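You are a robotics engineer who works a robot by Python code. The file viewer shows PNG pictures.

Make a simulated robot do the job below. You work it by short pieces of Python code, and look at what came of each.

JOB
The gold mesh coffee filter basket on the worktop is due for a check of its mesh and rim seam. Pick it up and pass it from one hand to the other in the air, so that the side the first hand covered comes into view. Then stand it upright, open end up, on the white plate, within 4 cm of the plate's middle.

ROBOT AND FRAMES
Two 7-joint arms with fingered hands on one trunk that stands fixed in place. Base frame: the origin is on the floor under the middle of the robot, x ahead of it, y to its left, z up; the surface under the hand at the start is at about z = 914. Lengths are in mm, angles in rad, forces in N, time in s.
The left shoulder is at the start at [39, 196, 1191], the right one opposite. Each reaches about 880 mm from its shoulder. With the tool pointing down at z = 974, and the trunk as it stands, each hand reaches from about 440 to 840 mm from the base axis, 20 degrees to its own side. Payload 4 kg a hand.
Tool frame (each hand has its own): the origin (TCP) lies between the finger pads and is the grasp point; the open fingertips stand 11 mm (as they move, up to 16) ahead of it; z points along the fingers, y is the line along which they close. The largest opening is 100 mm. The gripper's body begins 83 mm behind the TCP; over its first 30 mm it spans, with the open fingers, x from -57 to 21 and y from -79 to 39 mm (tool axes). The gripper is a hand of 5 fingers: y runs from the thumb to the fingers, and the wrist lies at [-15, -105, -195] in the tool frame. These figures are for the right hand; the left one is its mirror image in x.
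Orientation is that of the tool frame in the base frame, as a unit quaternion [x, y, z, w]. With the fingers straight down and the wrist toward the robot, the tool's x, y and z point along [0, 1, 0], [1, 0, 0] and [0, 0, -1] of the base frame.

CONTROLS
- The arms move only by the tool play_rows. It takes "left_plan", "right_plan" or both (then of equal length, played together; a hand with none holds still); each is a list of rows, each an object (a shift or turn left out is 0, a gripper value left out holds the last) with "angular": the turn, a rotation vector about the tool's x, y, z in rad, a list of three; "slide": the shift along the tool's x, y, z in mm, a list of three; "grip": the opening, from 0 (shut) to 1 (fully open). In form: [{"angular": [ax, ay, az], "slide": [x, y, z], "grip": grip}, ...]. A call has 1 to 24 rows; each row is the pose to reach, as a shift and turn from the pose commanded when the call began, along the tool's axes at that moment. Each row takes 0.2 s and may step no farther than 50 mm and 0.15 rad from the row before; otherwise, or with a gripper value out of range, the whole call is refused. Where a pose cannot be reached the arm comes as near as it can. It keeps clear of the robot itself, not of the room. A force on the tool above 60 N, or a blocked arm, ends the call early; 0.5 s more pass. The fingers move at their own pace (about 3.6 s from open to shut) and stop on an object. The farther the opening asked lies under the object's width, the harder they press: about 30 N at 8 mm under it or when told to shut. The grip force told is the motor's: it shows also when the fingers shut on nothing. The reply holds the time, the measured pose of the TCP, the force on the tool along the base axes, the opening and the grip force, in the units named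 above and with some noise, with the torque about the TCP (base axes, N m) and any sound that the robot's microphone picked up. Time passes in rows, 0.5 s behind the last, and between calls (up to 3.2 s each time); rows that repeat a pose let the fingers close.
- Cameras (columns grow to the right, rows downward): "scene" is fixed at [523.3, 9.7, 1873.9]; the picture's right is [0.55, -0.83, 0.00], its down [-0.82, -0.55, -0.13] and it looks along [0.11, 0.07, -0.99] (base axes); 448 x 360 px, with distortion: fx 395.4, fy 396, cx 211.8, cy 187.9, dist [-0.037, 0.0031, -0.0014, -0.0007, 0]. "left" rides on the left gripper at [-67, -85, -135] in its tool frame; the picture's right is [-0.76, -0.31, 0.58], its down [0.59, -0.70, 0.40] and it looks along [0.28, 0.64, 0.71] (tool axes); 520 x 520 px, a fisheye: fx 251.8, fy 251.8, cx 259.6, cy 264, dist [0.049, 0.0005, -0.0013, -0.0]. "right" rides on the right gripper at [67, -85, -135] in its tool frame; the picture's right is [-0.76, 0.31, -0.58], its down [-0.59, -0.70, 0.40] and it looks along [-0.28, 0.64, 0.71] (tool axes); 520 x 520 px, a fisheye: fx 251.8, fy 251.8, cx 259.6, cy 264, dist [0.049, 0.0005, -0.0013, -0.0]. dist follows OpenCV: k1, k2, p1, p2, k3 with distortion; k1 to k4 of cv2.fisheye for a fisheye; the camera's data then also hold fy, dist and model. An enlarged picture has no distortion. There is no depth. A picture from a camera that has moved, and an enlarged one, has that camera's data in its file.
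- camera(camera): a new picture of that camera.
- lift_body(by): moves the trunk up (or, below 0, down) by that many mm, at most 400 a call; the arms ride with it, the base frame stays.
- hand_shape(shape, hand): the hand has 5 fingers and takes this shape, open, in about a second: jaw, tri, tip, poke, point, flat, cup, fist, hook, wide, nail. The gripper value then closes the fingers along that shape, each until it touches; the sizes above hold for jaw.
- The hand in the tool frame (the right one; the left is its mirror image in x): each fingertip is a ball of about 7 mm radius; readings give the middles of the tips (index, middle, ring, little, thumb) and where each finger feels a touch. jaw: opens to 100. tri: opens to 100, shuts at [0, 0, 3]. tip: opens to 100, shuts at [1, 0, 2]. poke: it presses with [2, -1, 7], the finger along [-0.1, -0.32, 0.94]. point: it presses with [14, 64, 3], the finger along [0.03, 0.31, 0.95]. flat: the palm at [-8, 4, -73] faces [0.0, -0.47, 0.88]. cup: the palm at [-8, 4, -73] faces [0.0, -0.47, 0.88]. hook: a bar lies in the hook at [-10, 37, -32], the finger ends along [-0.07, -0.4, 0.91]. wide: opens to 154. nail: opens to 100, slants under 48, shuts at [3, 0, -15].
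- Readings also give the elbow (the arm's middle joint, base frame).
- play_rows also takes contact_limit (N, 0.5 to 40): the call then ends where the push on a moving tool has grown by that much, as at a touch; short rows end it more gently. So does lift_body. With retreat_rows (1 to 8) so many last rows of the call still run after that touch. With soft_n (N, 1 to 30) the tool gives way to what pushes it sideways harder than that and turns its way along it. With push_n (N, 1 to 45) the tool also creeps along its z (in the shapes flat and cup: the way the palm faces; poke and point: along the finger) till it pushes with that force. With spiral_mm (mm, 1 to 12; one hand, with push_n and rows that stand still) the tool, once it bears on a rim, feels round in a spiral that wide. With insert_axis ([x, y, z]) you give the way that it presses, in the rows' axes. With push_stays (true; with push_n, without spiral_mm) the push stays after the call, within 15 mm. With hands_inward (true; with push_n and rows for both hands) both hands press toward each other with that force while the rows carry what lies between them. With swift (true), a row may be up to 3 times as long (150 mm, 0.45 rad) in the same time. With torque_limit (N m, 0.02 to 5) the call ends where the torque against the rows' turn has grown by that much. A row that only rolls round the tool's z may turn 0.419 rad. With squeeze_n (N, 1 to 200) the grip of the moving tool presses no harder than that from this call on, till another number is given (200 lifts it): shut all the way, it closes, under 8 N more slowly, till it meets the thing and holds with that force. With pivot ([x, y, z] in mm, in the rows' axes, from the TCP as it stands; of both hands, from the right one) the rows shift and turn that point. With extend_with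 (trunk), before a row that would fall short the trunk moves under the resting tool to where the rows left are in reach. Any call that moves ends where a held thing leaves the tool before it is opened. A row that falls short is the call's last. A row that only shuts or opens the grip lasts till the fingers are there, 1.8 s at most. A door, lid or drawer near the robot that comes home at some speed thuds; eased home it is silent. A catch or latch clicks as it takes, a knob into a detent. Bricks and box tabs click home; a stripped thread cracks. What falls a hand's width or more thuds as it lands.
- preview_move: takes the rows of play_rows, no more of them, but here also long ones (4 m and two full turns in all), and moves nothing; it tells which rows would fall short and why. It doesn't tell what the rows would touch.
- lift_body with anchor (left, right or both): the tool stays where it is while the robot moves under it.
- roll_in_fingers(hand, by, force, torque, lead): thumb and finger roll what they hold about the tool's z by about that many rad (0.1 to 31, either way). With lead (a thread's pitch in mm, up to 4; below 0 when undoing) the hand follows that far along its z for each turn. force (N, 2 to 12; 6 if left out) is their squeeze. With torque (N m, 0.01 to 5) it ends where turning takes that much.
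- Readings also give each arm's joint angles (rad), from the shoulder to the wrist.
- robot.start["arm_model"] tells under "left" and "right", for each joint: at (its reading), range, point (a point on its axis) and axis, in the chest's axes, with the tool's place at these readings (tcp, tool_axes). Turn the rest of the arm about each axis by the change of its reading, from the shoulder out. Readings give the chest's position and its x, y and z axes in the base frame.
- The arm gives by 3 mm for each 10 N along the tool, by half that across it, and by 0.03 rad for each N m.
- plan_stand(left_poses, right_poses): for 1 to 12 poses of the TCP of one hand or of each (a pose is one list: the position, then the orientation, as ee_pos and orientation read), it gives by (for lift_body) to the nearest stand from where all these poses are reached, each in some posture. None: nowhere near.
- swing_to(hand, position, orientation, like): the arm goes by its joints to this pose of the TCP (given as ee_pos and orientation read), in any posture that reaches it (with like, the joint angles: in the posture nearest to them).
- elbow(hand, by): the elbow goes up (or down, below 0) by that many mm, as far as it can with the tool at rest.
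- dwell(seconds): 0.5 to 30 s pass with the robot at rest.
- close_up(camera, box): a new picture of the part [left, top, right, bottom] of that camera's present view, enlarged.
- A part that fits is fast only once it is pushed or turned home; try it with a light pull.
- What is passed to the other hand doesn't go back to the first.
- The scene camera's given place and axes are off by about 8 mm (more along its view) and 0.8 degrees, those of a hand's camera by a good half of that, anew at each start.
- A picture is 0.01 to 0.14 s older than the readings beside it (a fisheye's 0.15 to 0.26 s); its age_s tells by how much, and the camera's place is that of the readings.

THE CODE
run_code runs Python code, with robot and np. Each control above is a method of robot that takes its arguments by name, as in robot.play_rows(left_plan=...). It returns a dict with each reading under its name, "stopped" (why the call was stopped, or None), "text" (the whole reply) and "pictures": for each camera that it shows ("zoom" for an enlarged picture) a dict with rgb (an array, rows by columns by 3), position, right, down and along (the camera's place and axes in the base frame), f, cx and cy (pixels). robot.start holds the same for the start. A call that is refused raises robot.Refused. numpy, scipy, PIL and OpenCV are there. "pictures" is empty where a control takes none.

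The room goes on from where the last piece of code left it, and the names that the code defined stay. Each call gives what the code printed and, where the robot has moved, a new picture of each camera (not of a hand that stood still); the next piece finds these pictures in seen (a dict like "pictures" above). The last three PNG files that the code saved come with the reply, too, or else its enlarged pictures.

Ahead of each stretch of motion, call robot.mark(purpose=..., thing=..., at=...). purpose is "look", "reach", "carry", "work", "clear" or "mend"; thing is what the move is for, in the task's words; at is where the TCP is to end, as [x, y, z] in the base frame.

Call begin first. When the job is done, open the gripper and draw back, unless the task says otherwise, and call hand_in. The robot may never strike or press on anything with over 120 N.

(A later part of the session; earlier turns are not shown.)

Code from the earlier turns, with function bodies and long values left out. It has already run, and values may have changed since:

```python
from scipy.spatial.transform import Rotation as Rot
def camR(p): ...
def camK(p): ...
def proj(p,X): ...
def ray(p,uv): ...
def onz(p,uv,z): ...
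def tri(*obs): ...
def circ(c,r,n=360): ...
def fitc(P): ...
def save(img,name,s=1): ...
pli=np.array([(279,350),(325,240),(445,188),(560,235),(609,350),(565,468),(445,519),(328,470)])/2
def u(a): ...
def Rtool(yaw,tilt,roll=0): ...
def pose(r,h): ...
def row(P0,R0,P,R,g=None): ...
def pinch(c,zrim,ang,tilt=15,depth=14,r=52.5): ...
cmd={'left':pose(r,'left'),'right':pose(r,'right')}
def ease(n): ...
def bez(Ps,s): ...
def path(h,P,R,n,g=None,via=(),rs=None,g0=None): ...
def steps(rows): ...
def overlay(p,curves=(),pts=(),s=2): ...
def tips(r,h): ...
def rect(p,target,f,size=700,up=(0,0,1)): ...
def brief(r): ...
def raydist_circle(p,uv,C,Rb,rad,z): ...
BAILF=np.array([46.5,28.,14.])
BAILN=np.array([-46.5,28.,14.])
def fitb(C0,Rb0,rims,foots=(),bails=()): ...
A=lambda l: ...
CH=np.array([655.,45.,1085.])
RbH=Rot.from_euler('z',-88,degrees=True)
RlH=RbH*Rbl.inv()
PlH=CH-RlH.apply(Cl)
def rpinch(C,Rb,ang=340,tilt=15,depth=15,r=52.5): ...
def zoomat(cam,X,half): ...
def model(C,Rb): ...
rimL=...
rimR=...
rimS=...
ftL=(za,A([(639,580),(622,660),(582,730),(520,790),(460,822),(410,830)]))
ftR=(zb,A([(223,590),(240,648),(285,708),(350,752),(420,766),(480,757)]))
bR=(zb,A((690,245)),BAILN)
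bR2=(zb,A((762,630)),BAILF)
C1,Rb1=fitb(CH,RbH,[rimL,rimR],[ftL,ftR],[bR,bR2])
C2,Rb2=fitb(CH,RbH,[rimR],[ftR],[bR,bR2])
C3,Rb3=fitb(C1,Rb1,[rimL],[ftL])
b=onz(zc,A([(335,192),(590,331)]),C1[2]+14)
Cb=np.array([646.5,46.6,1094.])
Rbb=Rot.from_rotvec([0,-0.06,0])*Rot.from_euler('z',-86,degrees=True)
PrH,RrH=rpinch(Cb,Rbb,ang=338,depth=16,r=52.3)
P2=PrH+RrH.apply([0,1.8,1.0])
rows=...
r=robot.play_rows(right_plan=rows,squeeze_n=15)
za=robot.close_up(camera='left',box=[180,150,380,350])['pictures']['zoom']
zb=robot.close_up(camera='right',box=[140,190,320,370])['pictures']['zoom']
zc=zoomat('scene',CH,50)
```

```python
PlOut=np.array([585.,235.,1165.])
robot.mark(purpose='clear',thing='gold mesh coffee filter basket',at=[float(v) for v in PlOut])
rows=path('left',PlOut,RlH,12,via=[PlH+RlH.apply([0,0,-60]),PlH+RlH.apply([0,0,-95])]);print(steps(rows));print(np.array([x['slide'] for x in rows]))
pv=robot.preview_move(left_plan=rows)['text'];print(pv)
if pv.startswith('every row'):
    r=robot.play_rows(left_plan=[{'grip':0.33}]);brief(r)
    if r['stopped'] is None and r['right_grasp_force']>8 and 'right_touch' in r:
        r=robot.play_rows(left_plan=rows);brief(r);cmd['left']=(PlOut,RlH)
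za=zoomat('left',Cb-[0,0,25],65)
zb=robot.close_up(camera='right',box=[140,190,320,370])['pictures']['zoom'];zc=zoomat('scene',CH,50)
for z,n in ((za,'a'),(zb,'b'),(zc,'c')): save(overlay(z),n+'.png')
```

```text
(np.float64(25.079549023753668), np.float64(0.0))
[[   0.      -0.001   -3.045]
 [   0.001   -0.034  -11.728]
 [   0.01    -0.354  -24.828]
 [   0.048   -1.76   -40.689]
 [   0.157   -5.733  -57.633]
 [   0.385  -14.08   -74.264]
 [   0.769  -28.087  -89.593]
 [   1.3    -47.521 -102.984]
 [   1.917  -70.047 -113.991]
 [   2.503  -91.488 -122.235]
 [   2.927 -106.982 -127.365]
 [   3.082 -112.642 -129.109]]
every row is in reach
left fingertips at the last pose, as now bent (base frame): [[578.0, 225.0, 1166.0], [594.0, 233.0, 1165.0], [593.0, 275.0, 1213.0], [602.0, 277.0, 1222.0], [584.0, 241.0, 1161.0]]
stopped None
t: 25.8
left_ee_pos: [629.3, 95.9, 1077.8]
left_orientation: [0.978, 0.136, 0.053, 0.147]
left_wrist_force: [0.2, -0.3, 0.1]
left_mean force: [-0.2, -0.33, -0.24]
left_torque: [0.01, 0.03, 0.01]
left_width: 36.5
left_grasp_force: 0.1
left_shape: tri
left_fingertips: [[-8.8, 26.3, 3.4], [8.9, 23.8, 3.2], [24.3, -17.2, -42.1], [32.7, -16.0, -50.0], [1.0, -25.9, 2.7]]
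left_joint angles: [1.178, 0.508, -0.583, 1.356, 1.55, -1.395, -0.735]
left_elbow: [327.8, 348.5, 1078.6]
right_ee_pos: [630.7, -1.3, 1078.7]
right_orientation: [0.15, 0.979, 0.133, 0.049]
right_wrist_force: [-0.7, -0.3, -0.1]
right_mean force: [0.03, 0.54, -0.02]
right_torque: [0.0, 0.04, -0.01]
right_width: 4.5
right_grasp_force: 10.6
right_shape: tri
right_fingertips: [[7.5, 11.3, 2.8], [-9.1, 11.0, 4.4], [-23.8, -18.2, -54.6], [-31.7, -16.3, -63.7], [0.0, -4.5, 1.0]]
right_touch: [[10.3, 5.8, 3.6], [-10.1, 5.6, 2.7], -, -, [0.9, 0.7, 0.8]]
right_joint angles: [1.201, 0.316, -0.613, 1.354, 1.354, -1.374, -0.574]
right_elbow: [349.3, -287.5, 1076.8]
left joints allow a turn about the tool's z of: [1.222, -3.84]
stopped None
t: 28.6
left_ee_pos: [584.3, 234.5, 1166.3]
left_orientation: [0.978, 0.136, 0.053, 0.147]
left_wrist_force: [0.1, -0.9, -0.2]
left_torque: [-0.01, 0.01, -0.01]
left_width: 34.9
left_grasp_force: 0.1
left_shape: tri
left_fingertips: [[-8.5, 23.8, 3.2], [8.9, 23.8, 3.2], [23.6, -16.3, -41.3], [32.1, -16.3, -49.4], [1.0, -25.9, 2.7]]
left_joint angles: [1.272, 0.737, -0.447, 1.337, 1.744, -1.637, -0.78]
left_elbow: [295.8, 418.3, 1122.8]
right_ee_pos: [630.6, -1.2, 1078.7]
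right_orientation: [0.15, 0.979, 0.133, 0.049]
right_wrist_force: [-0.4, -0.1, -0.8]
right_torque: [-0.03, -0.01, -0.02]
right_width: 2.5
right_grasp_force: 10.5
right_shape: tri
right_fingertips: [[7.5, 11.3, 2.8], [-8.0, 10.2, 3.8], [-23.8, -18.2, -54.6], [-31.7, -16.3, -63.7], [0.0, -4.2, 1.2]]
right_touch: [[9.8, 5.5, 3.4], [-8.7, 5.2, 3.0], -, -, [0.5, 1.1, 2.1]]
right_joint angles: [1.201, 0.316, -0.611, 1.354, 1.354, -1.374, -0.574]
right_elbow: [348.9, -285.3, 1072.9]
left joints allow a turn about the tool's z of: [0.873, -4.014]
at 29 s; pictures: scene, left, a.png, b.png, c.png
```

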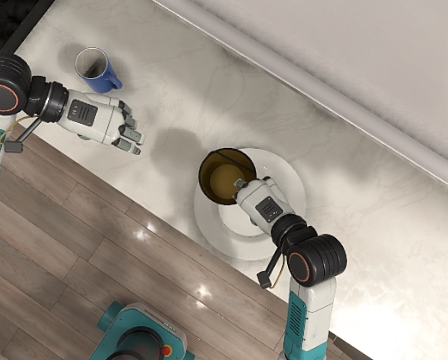

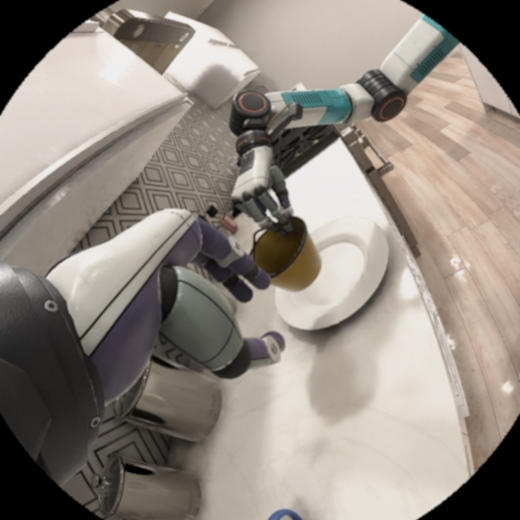

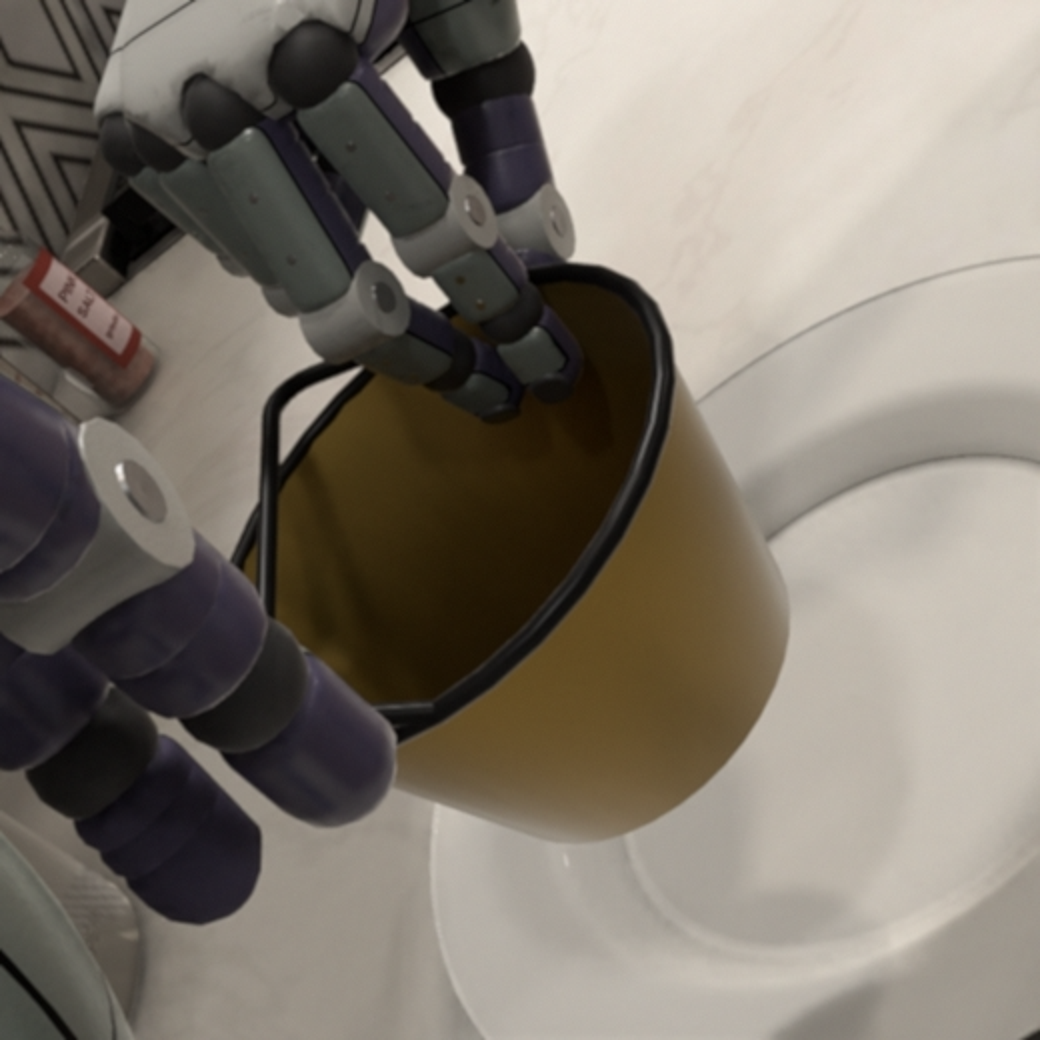

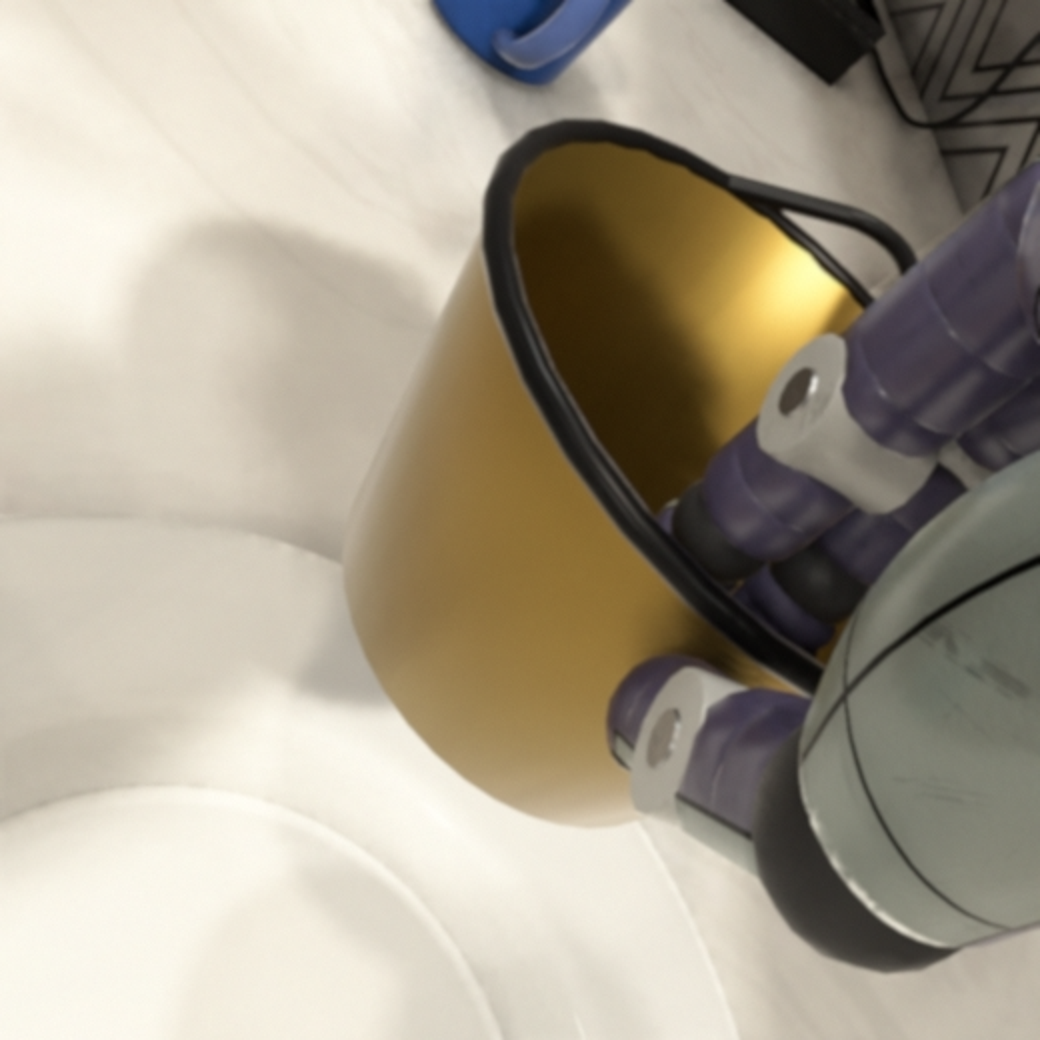

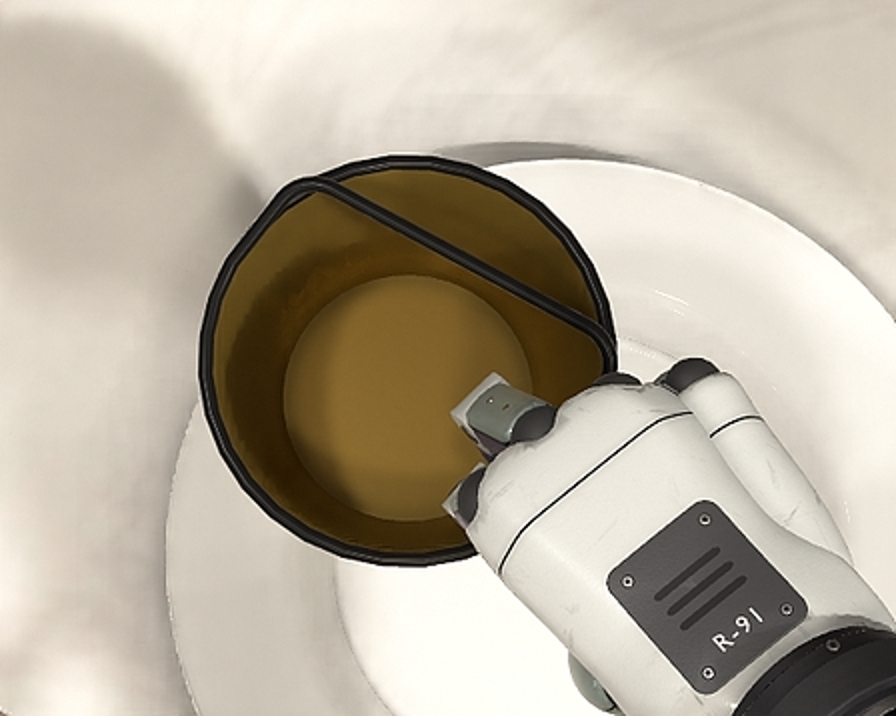

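```python
rimL=(za,A([(545,274),(590,274),(635,295),(660,345),(661,410),(640,480),(595,560),(535,635),(470,690),(240,555),(310,435),(350,390)]))
rimR=(zb,A([(850,288),(790,228),(690,160),(630,137),(575,130),(530,148),(502,190),(498,250),(520,335),(565,425),(625,515),(700,595),(780,662)]))
ftL=(za,A([(789,620),(778,680),(745,742),(690,795),(630,832),(580,842)]))
ftR=(zb,A([(343,570),(360,645),(400,718),(460,778),(530,816),(590,827)]))
bL=(za,A((275,400)),BAILF);bR=(zb,A((885,230)),BAILN)
C1,Rb1=fitb(Cb,Rbb,[rimL,rimR],[ftL,ftR],[bL,bR])
C2,Rb2=fitb(Cb,Rbb,[rimR],[ftR],[bR])
C3,Rb3=fitb(Cb,Rbb,[rimL],[ftL],[bL])
pinL=A([(770,540),(860,486),(960,457),(1030,461),(628,840),(660,900),(720,938),(800,951),(900,937),(1000,882)])
pinR=A([(10,818),(90,793),(180,786),(280,808),(370,865),(440,945),(468,1020)])
poL=A([(705,400),(820,320),(940,272),(1030,256),(434,820),(432,900),(450,975),(480,1030)])
poR=A([(10,517),(150,519),(250,533),(335,562),(645,830),(700,930),(733,1030)])
for z in (916,920,924): print(z,fitc(onz(za,pinL,z)),fitc(onz(zb,pinR,z)))
for z in (930,935,940): print(z,fitc(onz(za,poL,z)),fitc(onz(zb,poR,z)))
```

```text
C [ 649.151   50.351 1088.104] axis [-0.016  0.033  0.999] tilt 2.1 yaw -82.7 rms 1.35
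C [ 644.943   46.041 1091.663] axis [-0.011  0.043  0.999] tilt 2.6 yaw -83.9 rms 0.2
C [ 650.99    52.478 1088.819] axis [-0.013  0.045  0.999] tilt 2.7 yaw -85.1 rms 0.25
916 (array([651.7  , -25.347,  78.403]), np.float64(1.4272952583879999)) (array([646.873, -15.257,  71.721]), np.float64(1.0314631329970467))
920 (array([649.716, -21.231,  77.5  ]), np.float64(1.4108565009879896)) (array([645.018, -16.417,  70.639]), np.float64(1.0159056049295572))
924 (array([647.731, -17.116,  76.597]), np.float64(1.3944177503489925)) (array([643.163, -17.578,  69.557]), np.float64(1.0003480944548926))
930 (array([656.471, -31.296, 136.424]), np.float64(1.656733876647877)) (array([653.622, -20.106, 138.313]), np.float64(0.8630712145221082))
935 (array([653.815, -25.846, 134.378]), np.float64(1.631880419726599)) (array([651.04 , -21.541, 135.56 ]), np.float64(0.8458922243487734))
940 (array([651.158, -20.396, 132.331]), np.float64(1.6070268481575738)) (array([648.458, -22.976, 132.807]), np.float64(0.8287132626577431))
at 29 s; pictures: none, as the robot has not moved
```

```python
Cn=np.array([647.5,48.5,1090.]);ax=np.array([-0.012,0.044,0.999]);ax/=np.linalg.norm(ax)
dR=Rot.from_rotvec(np.cross(ax,[0,0,1]))
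Ct=np.array([648.,-21.,921+67.])
P0,Q0=cmd['right'];Rs=dR*Q0;Ps=Ct+dR.apply(P0-Cn);print(Ps)
robot.mark(purpose='carry',thing='gold mesh coffee filter basket',at=[float(v) for v in Ps])
Pa=Ps+[0,0,12]
rows=path('right',Pa,Rs,9,via=[Pa+[0,5,60]]);print(steps(rows))
r=robot.play_rows(right_plan=rows);brief(r);cmd['right']=(Pa,Rs)
if r['stopped'] is None:
    rows=[row(Pa,Rs,Pa-[0,0,d],Rs) for d in (2.5,5,7,8.5,10,11.2,12.4,13.6,14.8,16,17.2,18.4)]
    r=robot.play_rows(right_plan=rows,contact_limit=1.5);brief(r)
za=zoomat('left',Ct-[0,0,30],55)
zb=robot.close_up(camera='right',box=[140,190,320,370])['pictures']['zoom'];zc=robot.close_up(camera='scene',box=[180,135,320,275])['pictures']['zoom']
for z,n in ((za,'a'),(zb,'b'),(zc,'c')): save(overlay(z),n+'.png')
```

```text
[632.204 -70.195 974.606]
(np.float64(19.963233937906715), np.float64(0.007919254668243753))
stopped None
t: 30.9
left_ee_pos: [583.4, 236.1, 1164.8]
left_orientation: [0.978, 0.136, 0.053, 0.147]
left_wrist_force: [0.3, 0.2, -0.8]
left_torque: [0.01, -0.04, -0.01]
left_width: 34.9
left_grasp_force: 0.0
left_shape: tri
left_fingertips: [[-8.5, 23.8, 3.2], [8.9, 23.8, 3.2], [23.6, -16.3, -41.3], [32.1, -16.3, -49.4], [1.0, -25.9, 2.7]]
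left_joint angles: [1.276, 0.737, -0.447, 1.332, 1.742, -1.639, -0.782]
left_elbow: [293.7, 416.9, 1126.3]
right_ee_pos: [630.7, -71.9, 986.6]
right_orientation: [0.152, 0.976, 0.152, 0.043]
right_wrist_force: [0.1, -0.1, 0.4]
right_torque: [0.01, 0.03, -0.01]
right_width: 2.5
right_grasp_force: 10.1
right_shape: tri
right_fingertips: [[7.5, 11.3, 2.8], [-8.0, 10.2, 3.8], [-23.8, -18.2, -54.6], [-31.7, -16.3, -63.7], [0.0, -4.2, 1.2]]
right_touch: [[10.4, 6.1, 3.4], [-8.8, 5.6, 3.0], -, -, [1.4, 0.7, 2.2]]
right_joint angles: [0.998, 0.429, -0.534, 1.344, 1.435, -1.312, -0.799]
right_elbow: [308.8, -324.4, 1023.6]
right joints allow a turn about the tool's z of: [2.269, -1.222]
stopped stopped in row 8 (right hand): the force on the tool changed by as much as was asked; the commanded pose now lies on the row's line, as far along as the tool got
t: 33.0
left_ee_pos: [583.3, 235.8, 1164.7]
left_orientation: [0.978, 0.136, 0.053, 0.147]
left_wrist_force: [-0.3, 0.3, 0.3]
left_torque: [0.0, -0.01, 0.0]
left_width: 34.9
left_grasp_force: 0.2
left_shape: tri
left_fingertips: [[-8.5, 23.8, 3.2], [8.9, 23.8, 3.2], [23.6, -16.3, -41.3], [32.1, -16.3, -49.4], [1.0, -25.9, 2.7]]
left_joint angles: [1.274, 0.737, -0.447, 1.335, 1.744, -1.639, -0.78]
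left_elbow: [293.7, 416.9, 1126.3]
right_ee_pos: [630.9, -70.9, 976.1]
right_orientation: [0.152, 0.976, 0.152, 0.041]
right_wrist_force: [-1.3, 0.1, -0.1]
right_torque: [0.01, 0.02, 0.0]
right_width: 3.8
right_grasp_force: 11.9
right_shape: tri
right_fingertips: [[7.5, 11.3, 2.8], [-9.1, 10.1, 3.4], [-23.8, -18.2, -54.6], [-31.7, -16.3, -63.7], [0.0, -4.2, 1.2]]
right_touch: [[10.3, 5.3, 3.4], [-9.1, 4.7, 3.4], -, -, [1.4, 1.0, 2.2]]
right_joint angles: [0.984, 0.428, -0.536, 1.339, 1.431, -1.302, -0.813]
right_elbow: [310.0, -321.9, 1018.6]
right joints allow a turn about the tool's z of: [2.269, -1.222]
stopped in row 8 (right hand): the force on the tool changed by as much as was asked; the commanded pose now lies on the row's line, as far along as the tool got
at 33 s; pictures: scene, right, a.png, b.png, c.png
```

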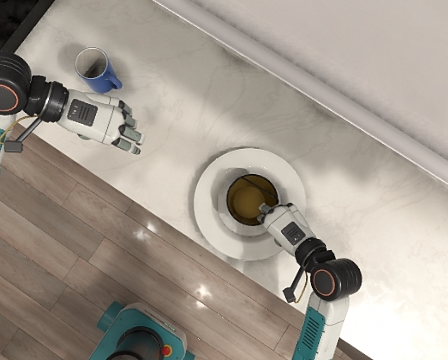

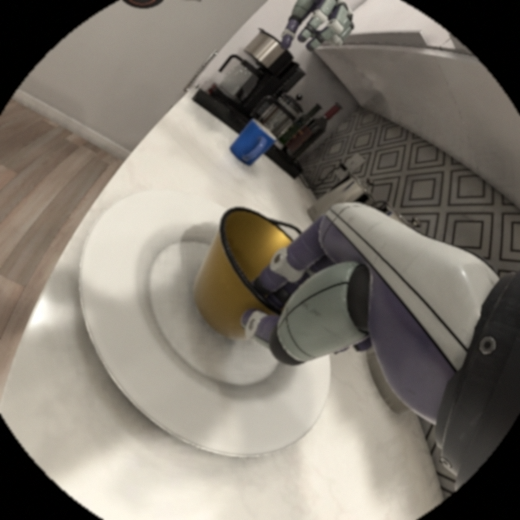

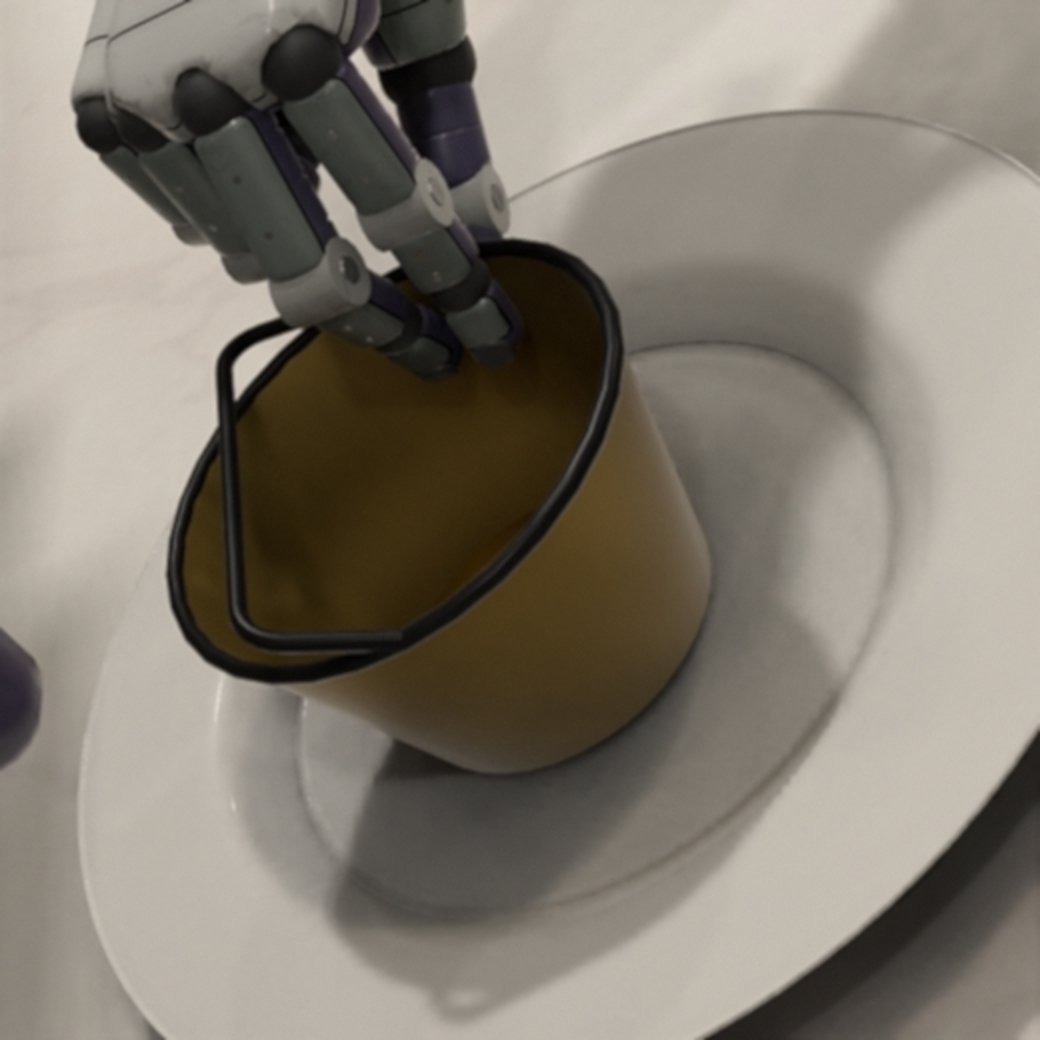

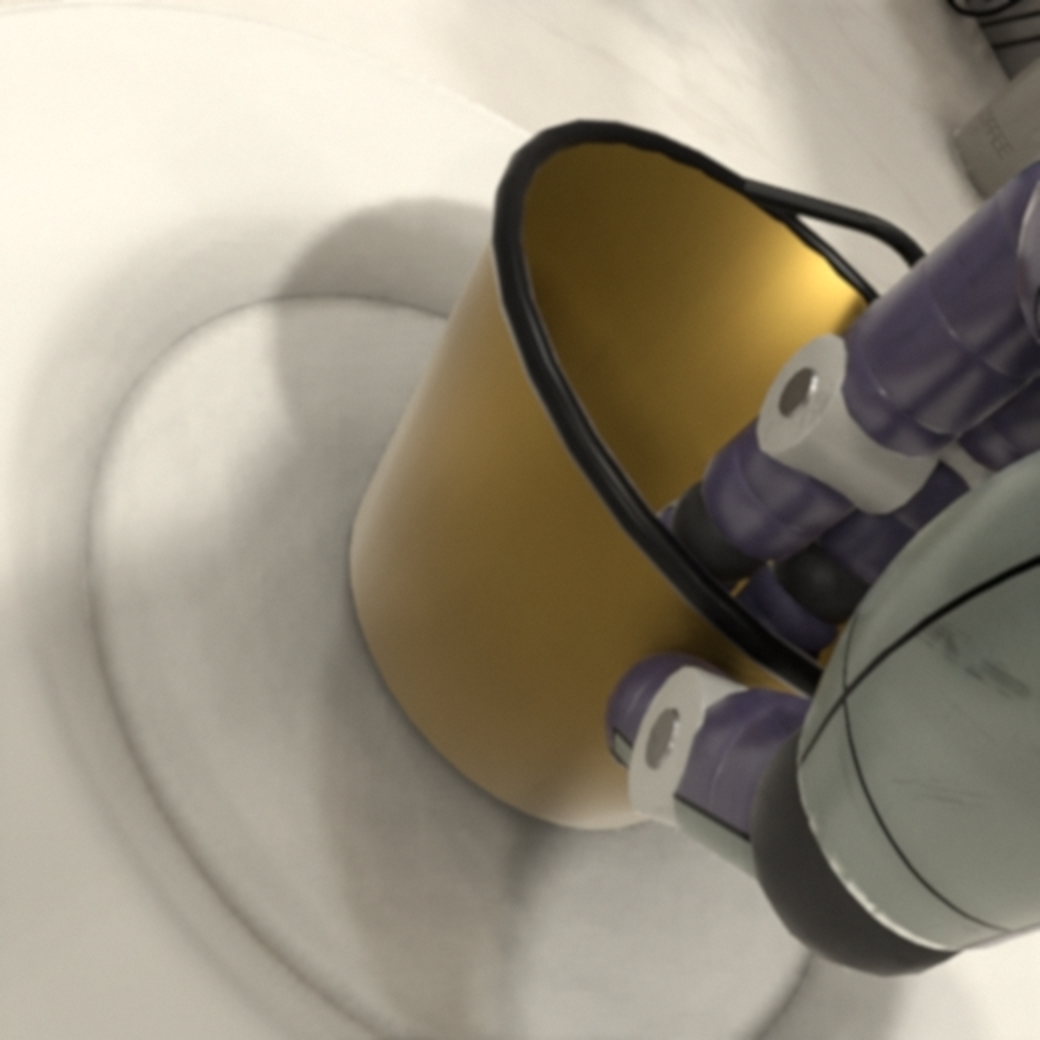

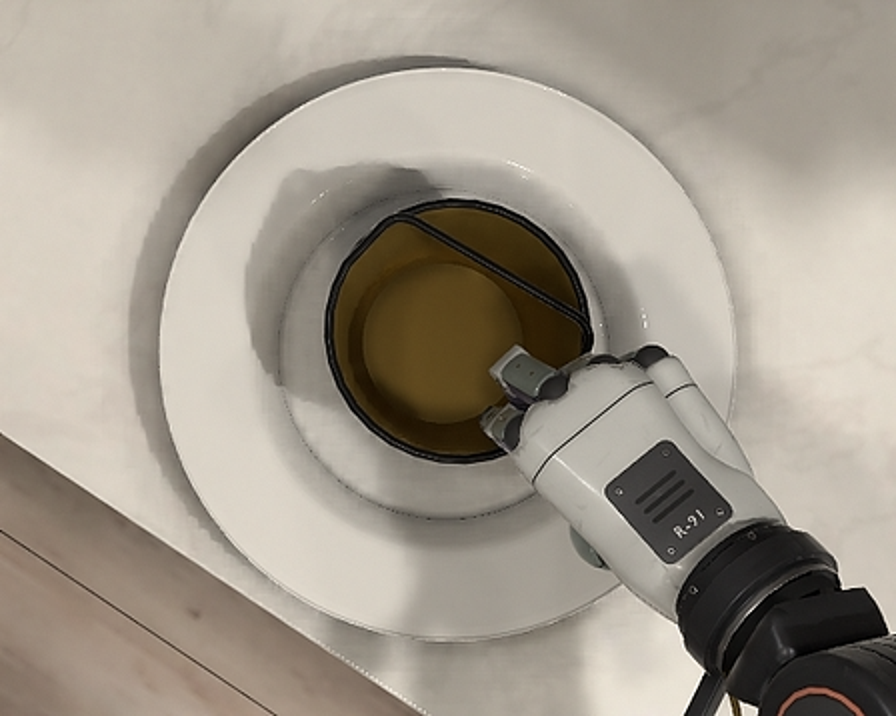

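```python
Pn,_=pose(r,'right');cmd['right']=(Pn,Rs)
PrOut=np.array([590.,-190.,1125.])
robot.mark(purpose='clear',thing='gold mesh coffee filter basket',at=[float(v) for v in PrOut])
rows=path('right',PrOut,Rs,16,via=[Pn+Rs.apply([0,0,-80]),Pn+Rs.apply([0,0,-130])]);print(steps(rows))
lr=[]
for i,x in enumerate(rows):
    x['grip']=float(0.33+0.67*np.clip((i-4)/11,0,1));lr.append({'grip':x['grip']})
print(np.array([x['slide']+[x['grip']] for x in rows]))
pv=robot.preview_move(right_plan=rows,left_plan=lr)['text'];print(pv)
if pv.startswith('every row'):
    r=robot.play_rows(right_plan=[{'grip':0.33}]);print(r['stopped'],r['right_width'],r.get('right_touch'))
    if r['stopped'] is None and r['right_width']>25:
        r=robot.play_rows(right_plan=rows,left_plan=lr);brief(r)
za=zoomat('left',Ct-[0,0,30],55)
zb=zoomat('right',Ct-[0,0,30],70);zc=robot.close_up(camera='scene',box=[180,135,320,275])['pictures']['zoom']
for z,n in ((za,'a'),(zb,'b'),(zc,'c')): save(overlay(z),n+'.png')
```

```text
(np.float64(17.873642221335725), np.float64(0.0))
[[  -0.      -0.      -2.297    0.33 ]
 [  -0.      -0.004   -9.006    0.33 ]
 [  -0.002   -0.044  -19.603    0.33 ]
 [  -0.009   -0.229  -33.314    0.33 ]
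 [  -0.032   -0.801  -49.226    0.33 ]
 [  -0.087   -2.145  -66.41     0.391]
 [  -0.192   -4.756  -84.021    0.452]
 [  -0.369   -9.12  -101.353    0.513]
 [  -0.63   -15.567 -117.852    0.574]
 [  -0.975  -24.108 -133.091    0.635]
 [  -1.388  -34.329 -146.726    0.695]
 [  -1.835  -45.371 -158.451    0.756]
 [  -2.266  -56.027 -167.974    0.817]
 [  -2.626  -64.943 -175.022    0.878]
 [  -2.866  -70.877 -179.358    0.939]
 [  -2.951  -72.96  -180.823    1.   ]]
every row is in reach
left fingertips at the last pose, as now bent (base frame): [[583.0, 210.0, 1168.0], [600.0, 215.0, 1170.0], [598.0, 268.0, 1201.0], [605.0, 273.0, 1209.0], [580.0, 258.0, 1155.0]]
right fingertips at the last pose, as now bent (base frame): [[586.0, -177.0, 1125.0], [602.0, -183.0, 1125.0], [600.0, -231.0, 1172.0], [608.0, -234.0, 1180.0], [589.0, -193.0, 1122.0]]
None 33.1 None
stopped None
t: 39.3
left_ee_pos: [583.4, 236.5, 1165.7]
left_orientation: [0.978, 0.136, 0.053, 0.147]
left_wrist_force: [-0.4, 0.7, -0.4]
left_torque: [0.0, 0.01, 0.01]
left_width: 99.6
left_grasp_force: 0.0
left_shape: tri
left_fingertips: [[-9.5, 55.1, 0.4], [9.1, 57.3, 4.6], [23.6, -16.3, -41.3], [32.1, -16.3, -49.4], [0.0, -57.7, 3.3]]
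left_joint angles: [1.271, 0.738, -0.445, 1.339, 1.744, -1.639, -0.78]
left_elbow: [292.1, 417.1, 1124.7]
right_ee_pos: [591.7, -189.7, 1125.0]
right_orientation: [0.153, 0.975, 0.156, 0.039]
right_wrist_force: [-0.6, 1.2, -0.1]
right_torque: [0.0, 0.02, 0.01]
right_width: 99.7
right_grasp_force: 0.0
right_shape: tri
right_fingertips: [[8.9, 54.9, 0.1], [-9.0, 56.9, 4.4], [-23.3, -16.9, -41.0], [-33.6, -16.4, -49.1], [0.2, -57.5, 2.8]]
right_joint angles: [1.145, 0.639, -0.374, 1.426, 1.625, -1.588, -0.703]
right_elbow: [303.3, -392.0, 1084.8]
left joints allow a turn about the tool's z of: [0.873, -4.014]
right joints allow a turn about the tool's z of: [4.014, -1.396]
at 39 s; pictures: scene, right, left, a.png, b.png, c.png
```

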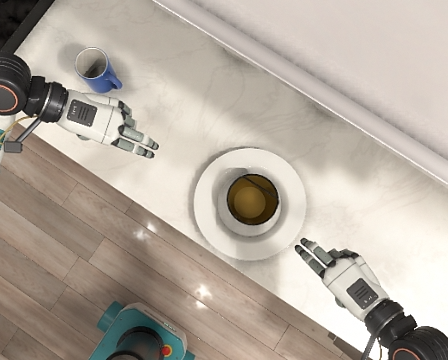

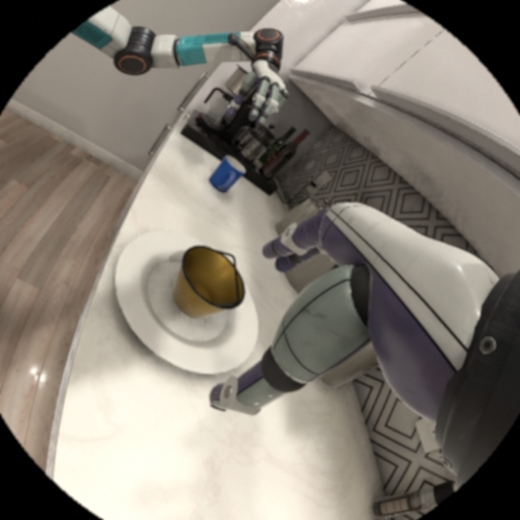

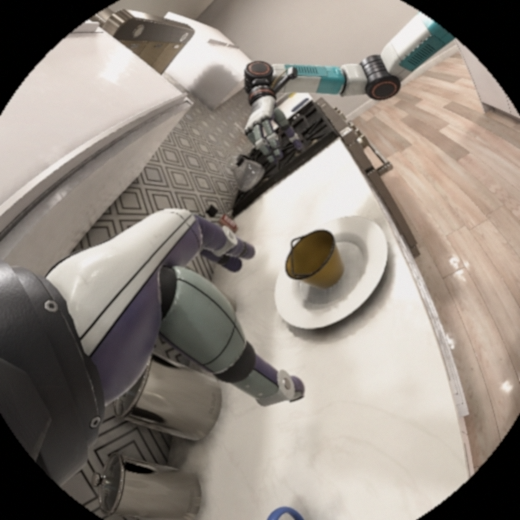

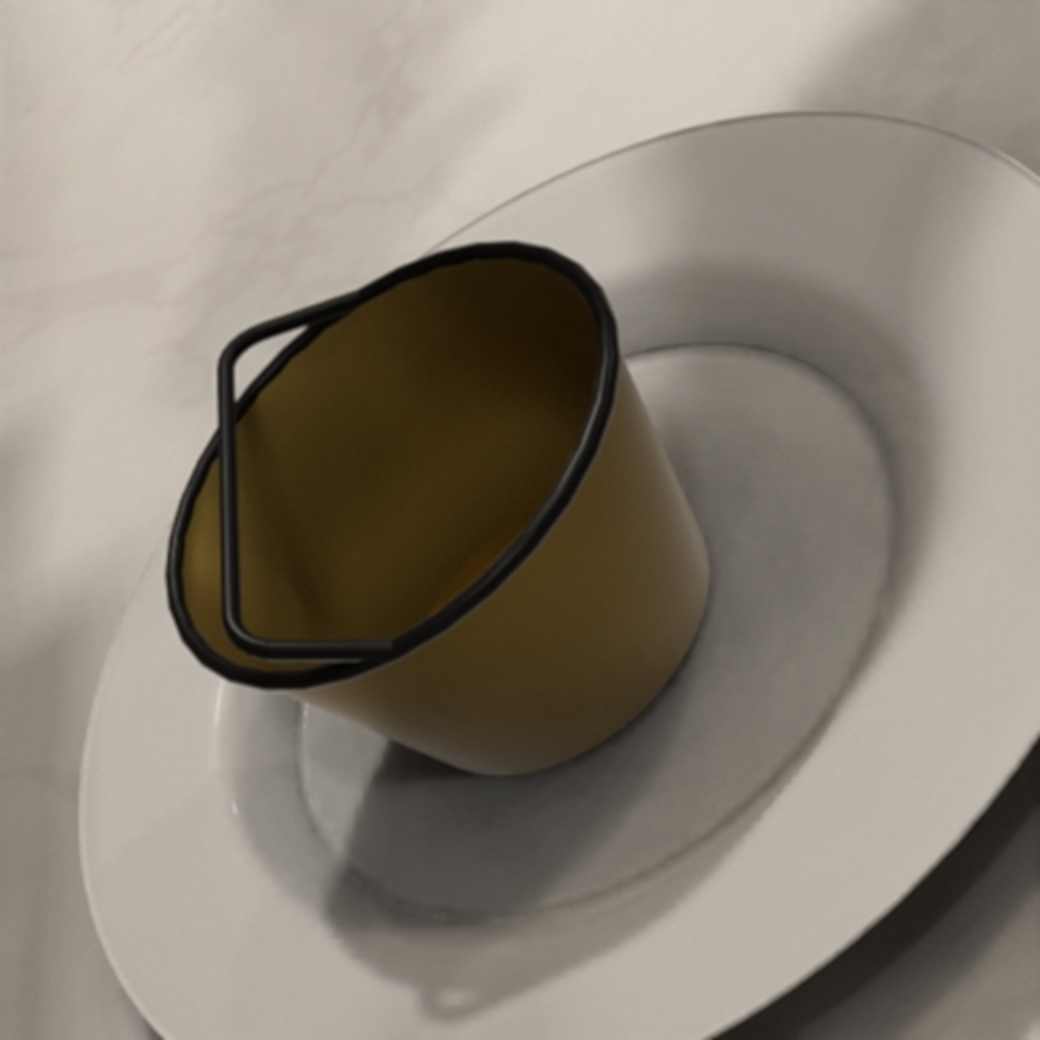

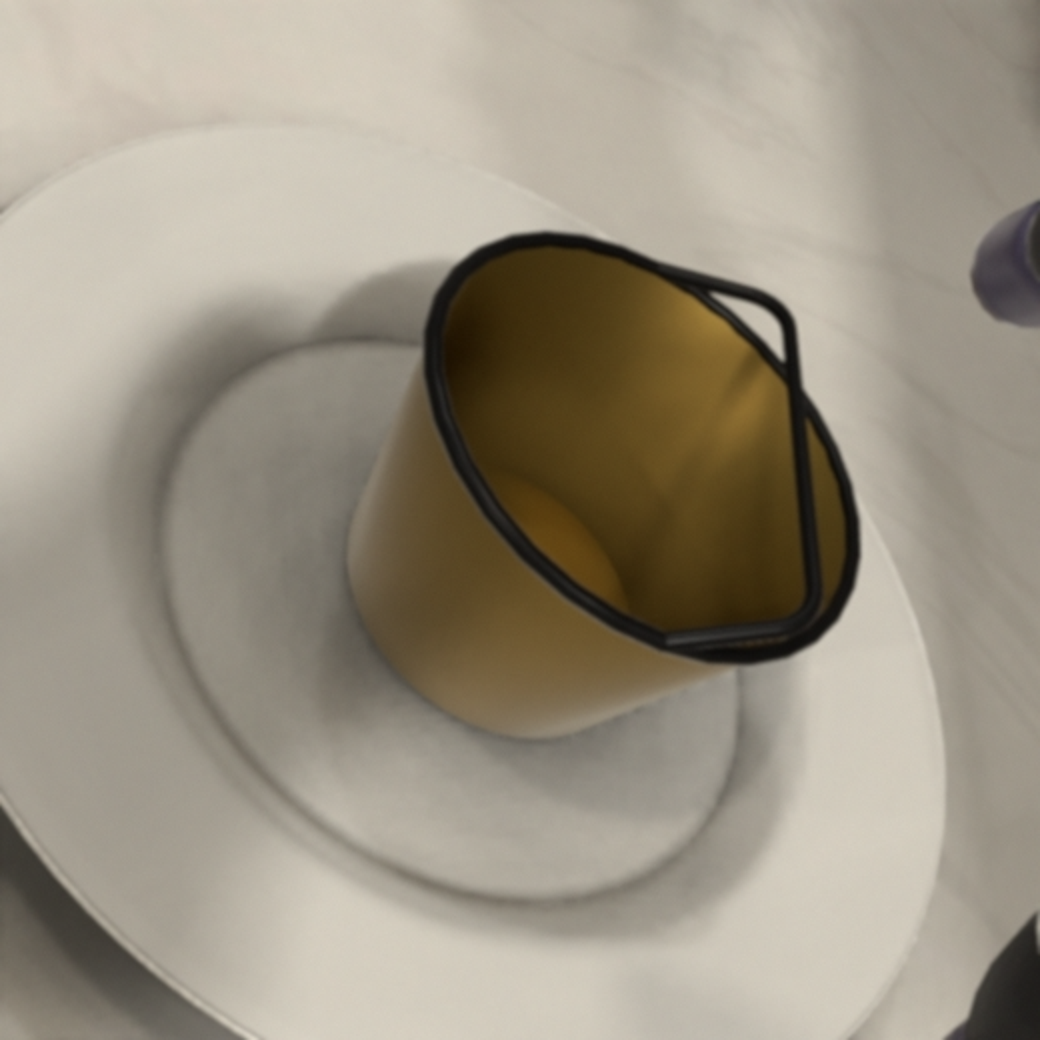

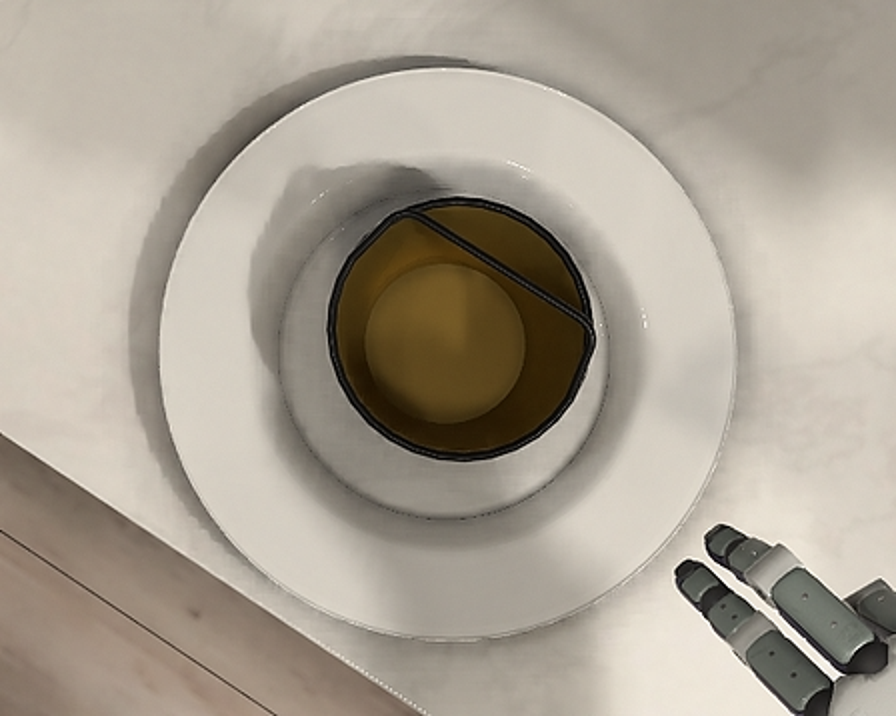

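```python
fb,_=fitc(onz(zc,A([(366,343),(445,264),(525,343),(445,423)]),923));fp,_=fitc(onz(zc,pli,921))
fr,_=fitc(onz(zc,A([(332,330),(460,201),(460,457),(370,420),(550,420),(550,240)]),989))
print(fb,fr,fp,np.linalg.norm(fb[:2]-fp[:2]),np.linalg.norm(fr[:2]-fb[:2]))
```

```text
[652.371 -14.334  37.706] [652.451 -14.143  56.548] [648.872 -16.627  78.48 ] 4.183265323706325 0.20700450027042364
at 39 s; pictures: none, as the robot has not moved
```

Request:
hand_in()

```text
Handed in.
```

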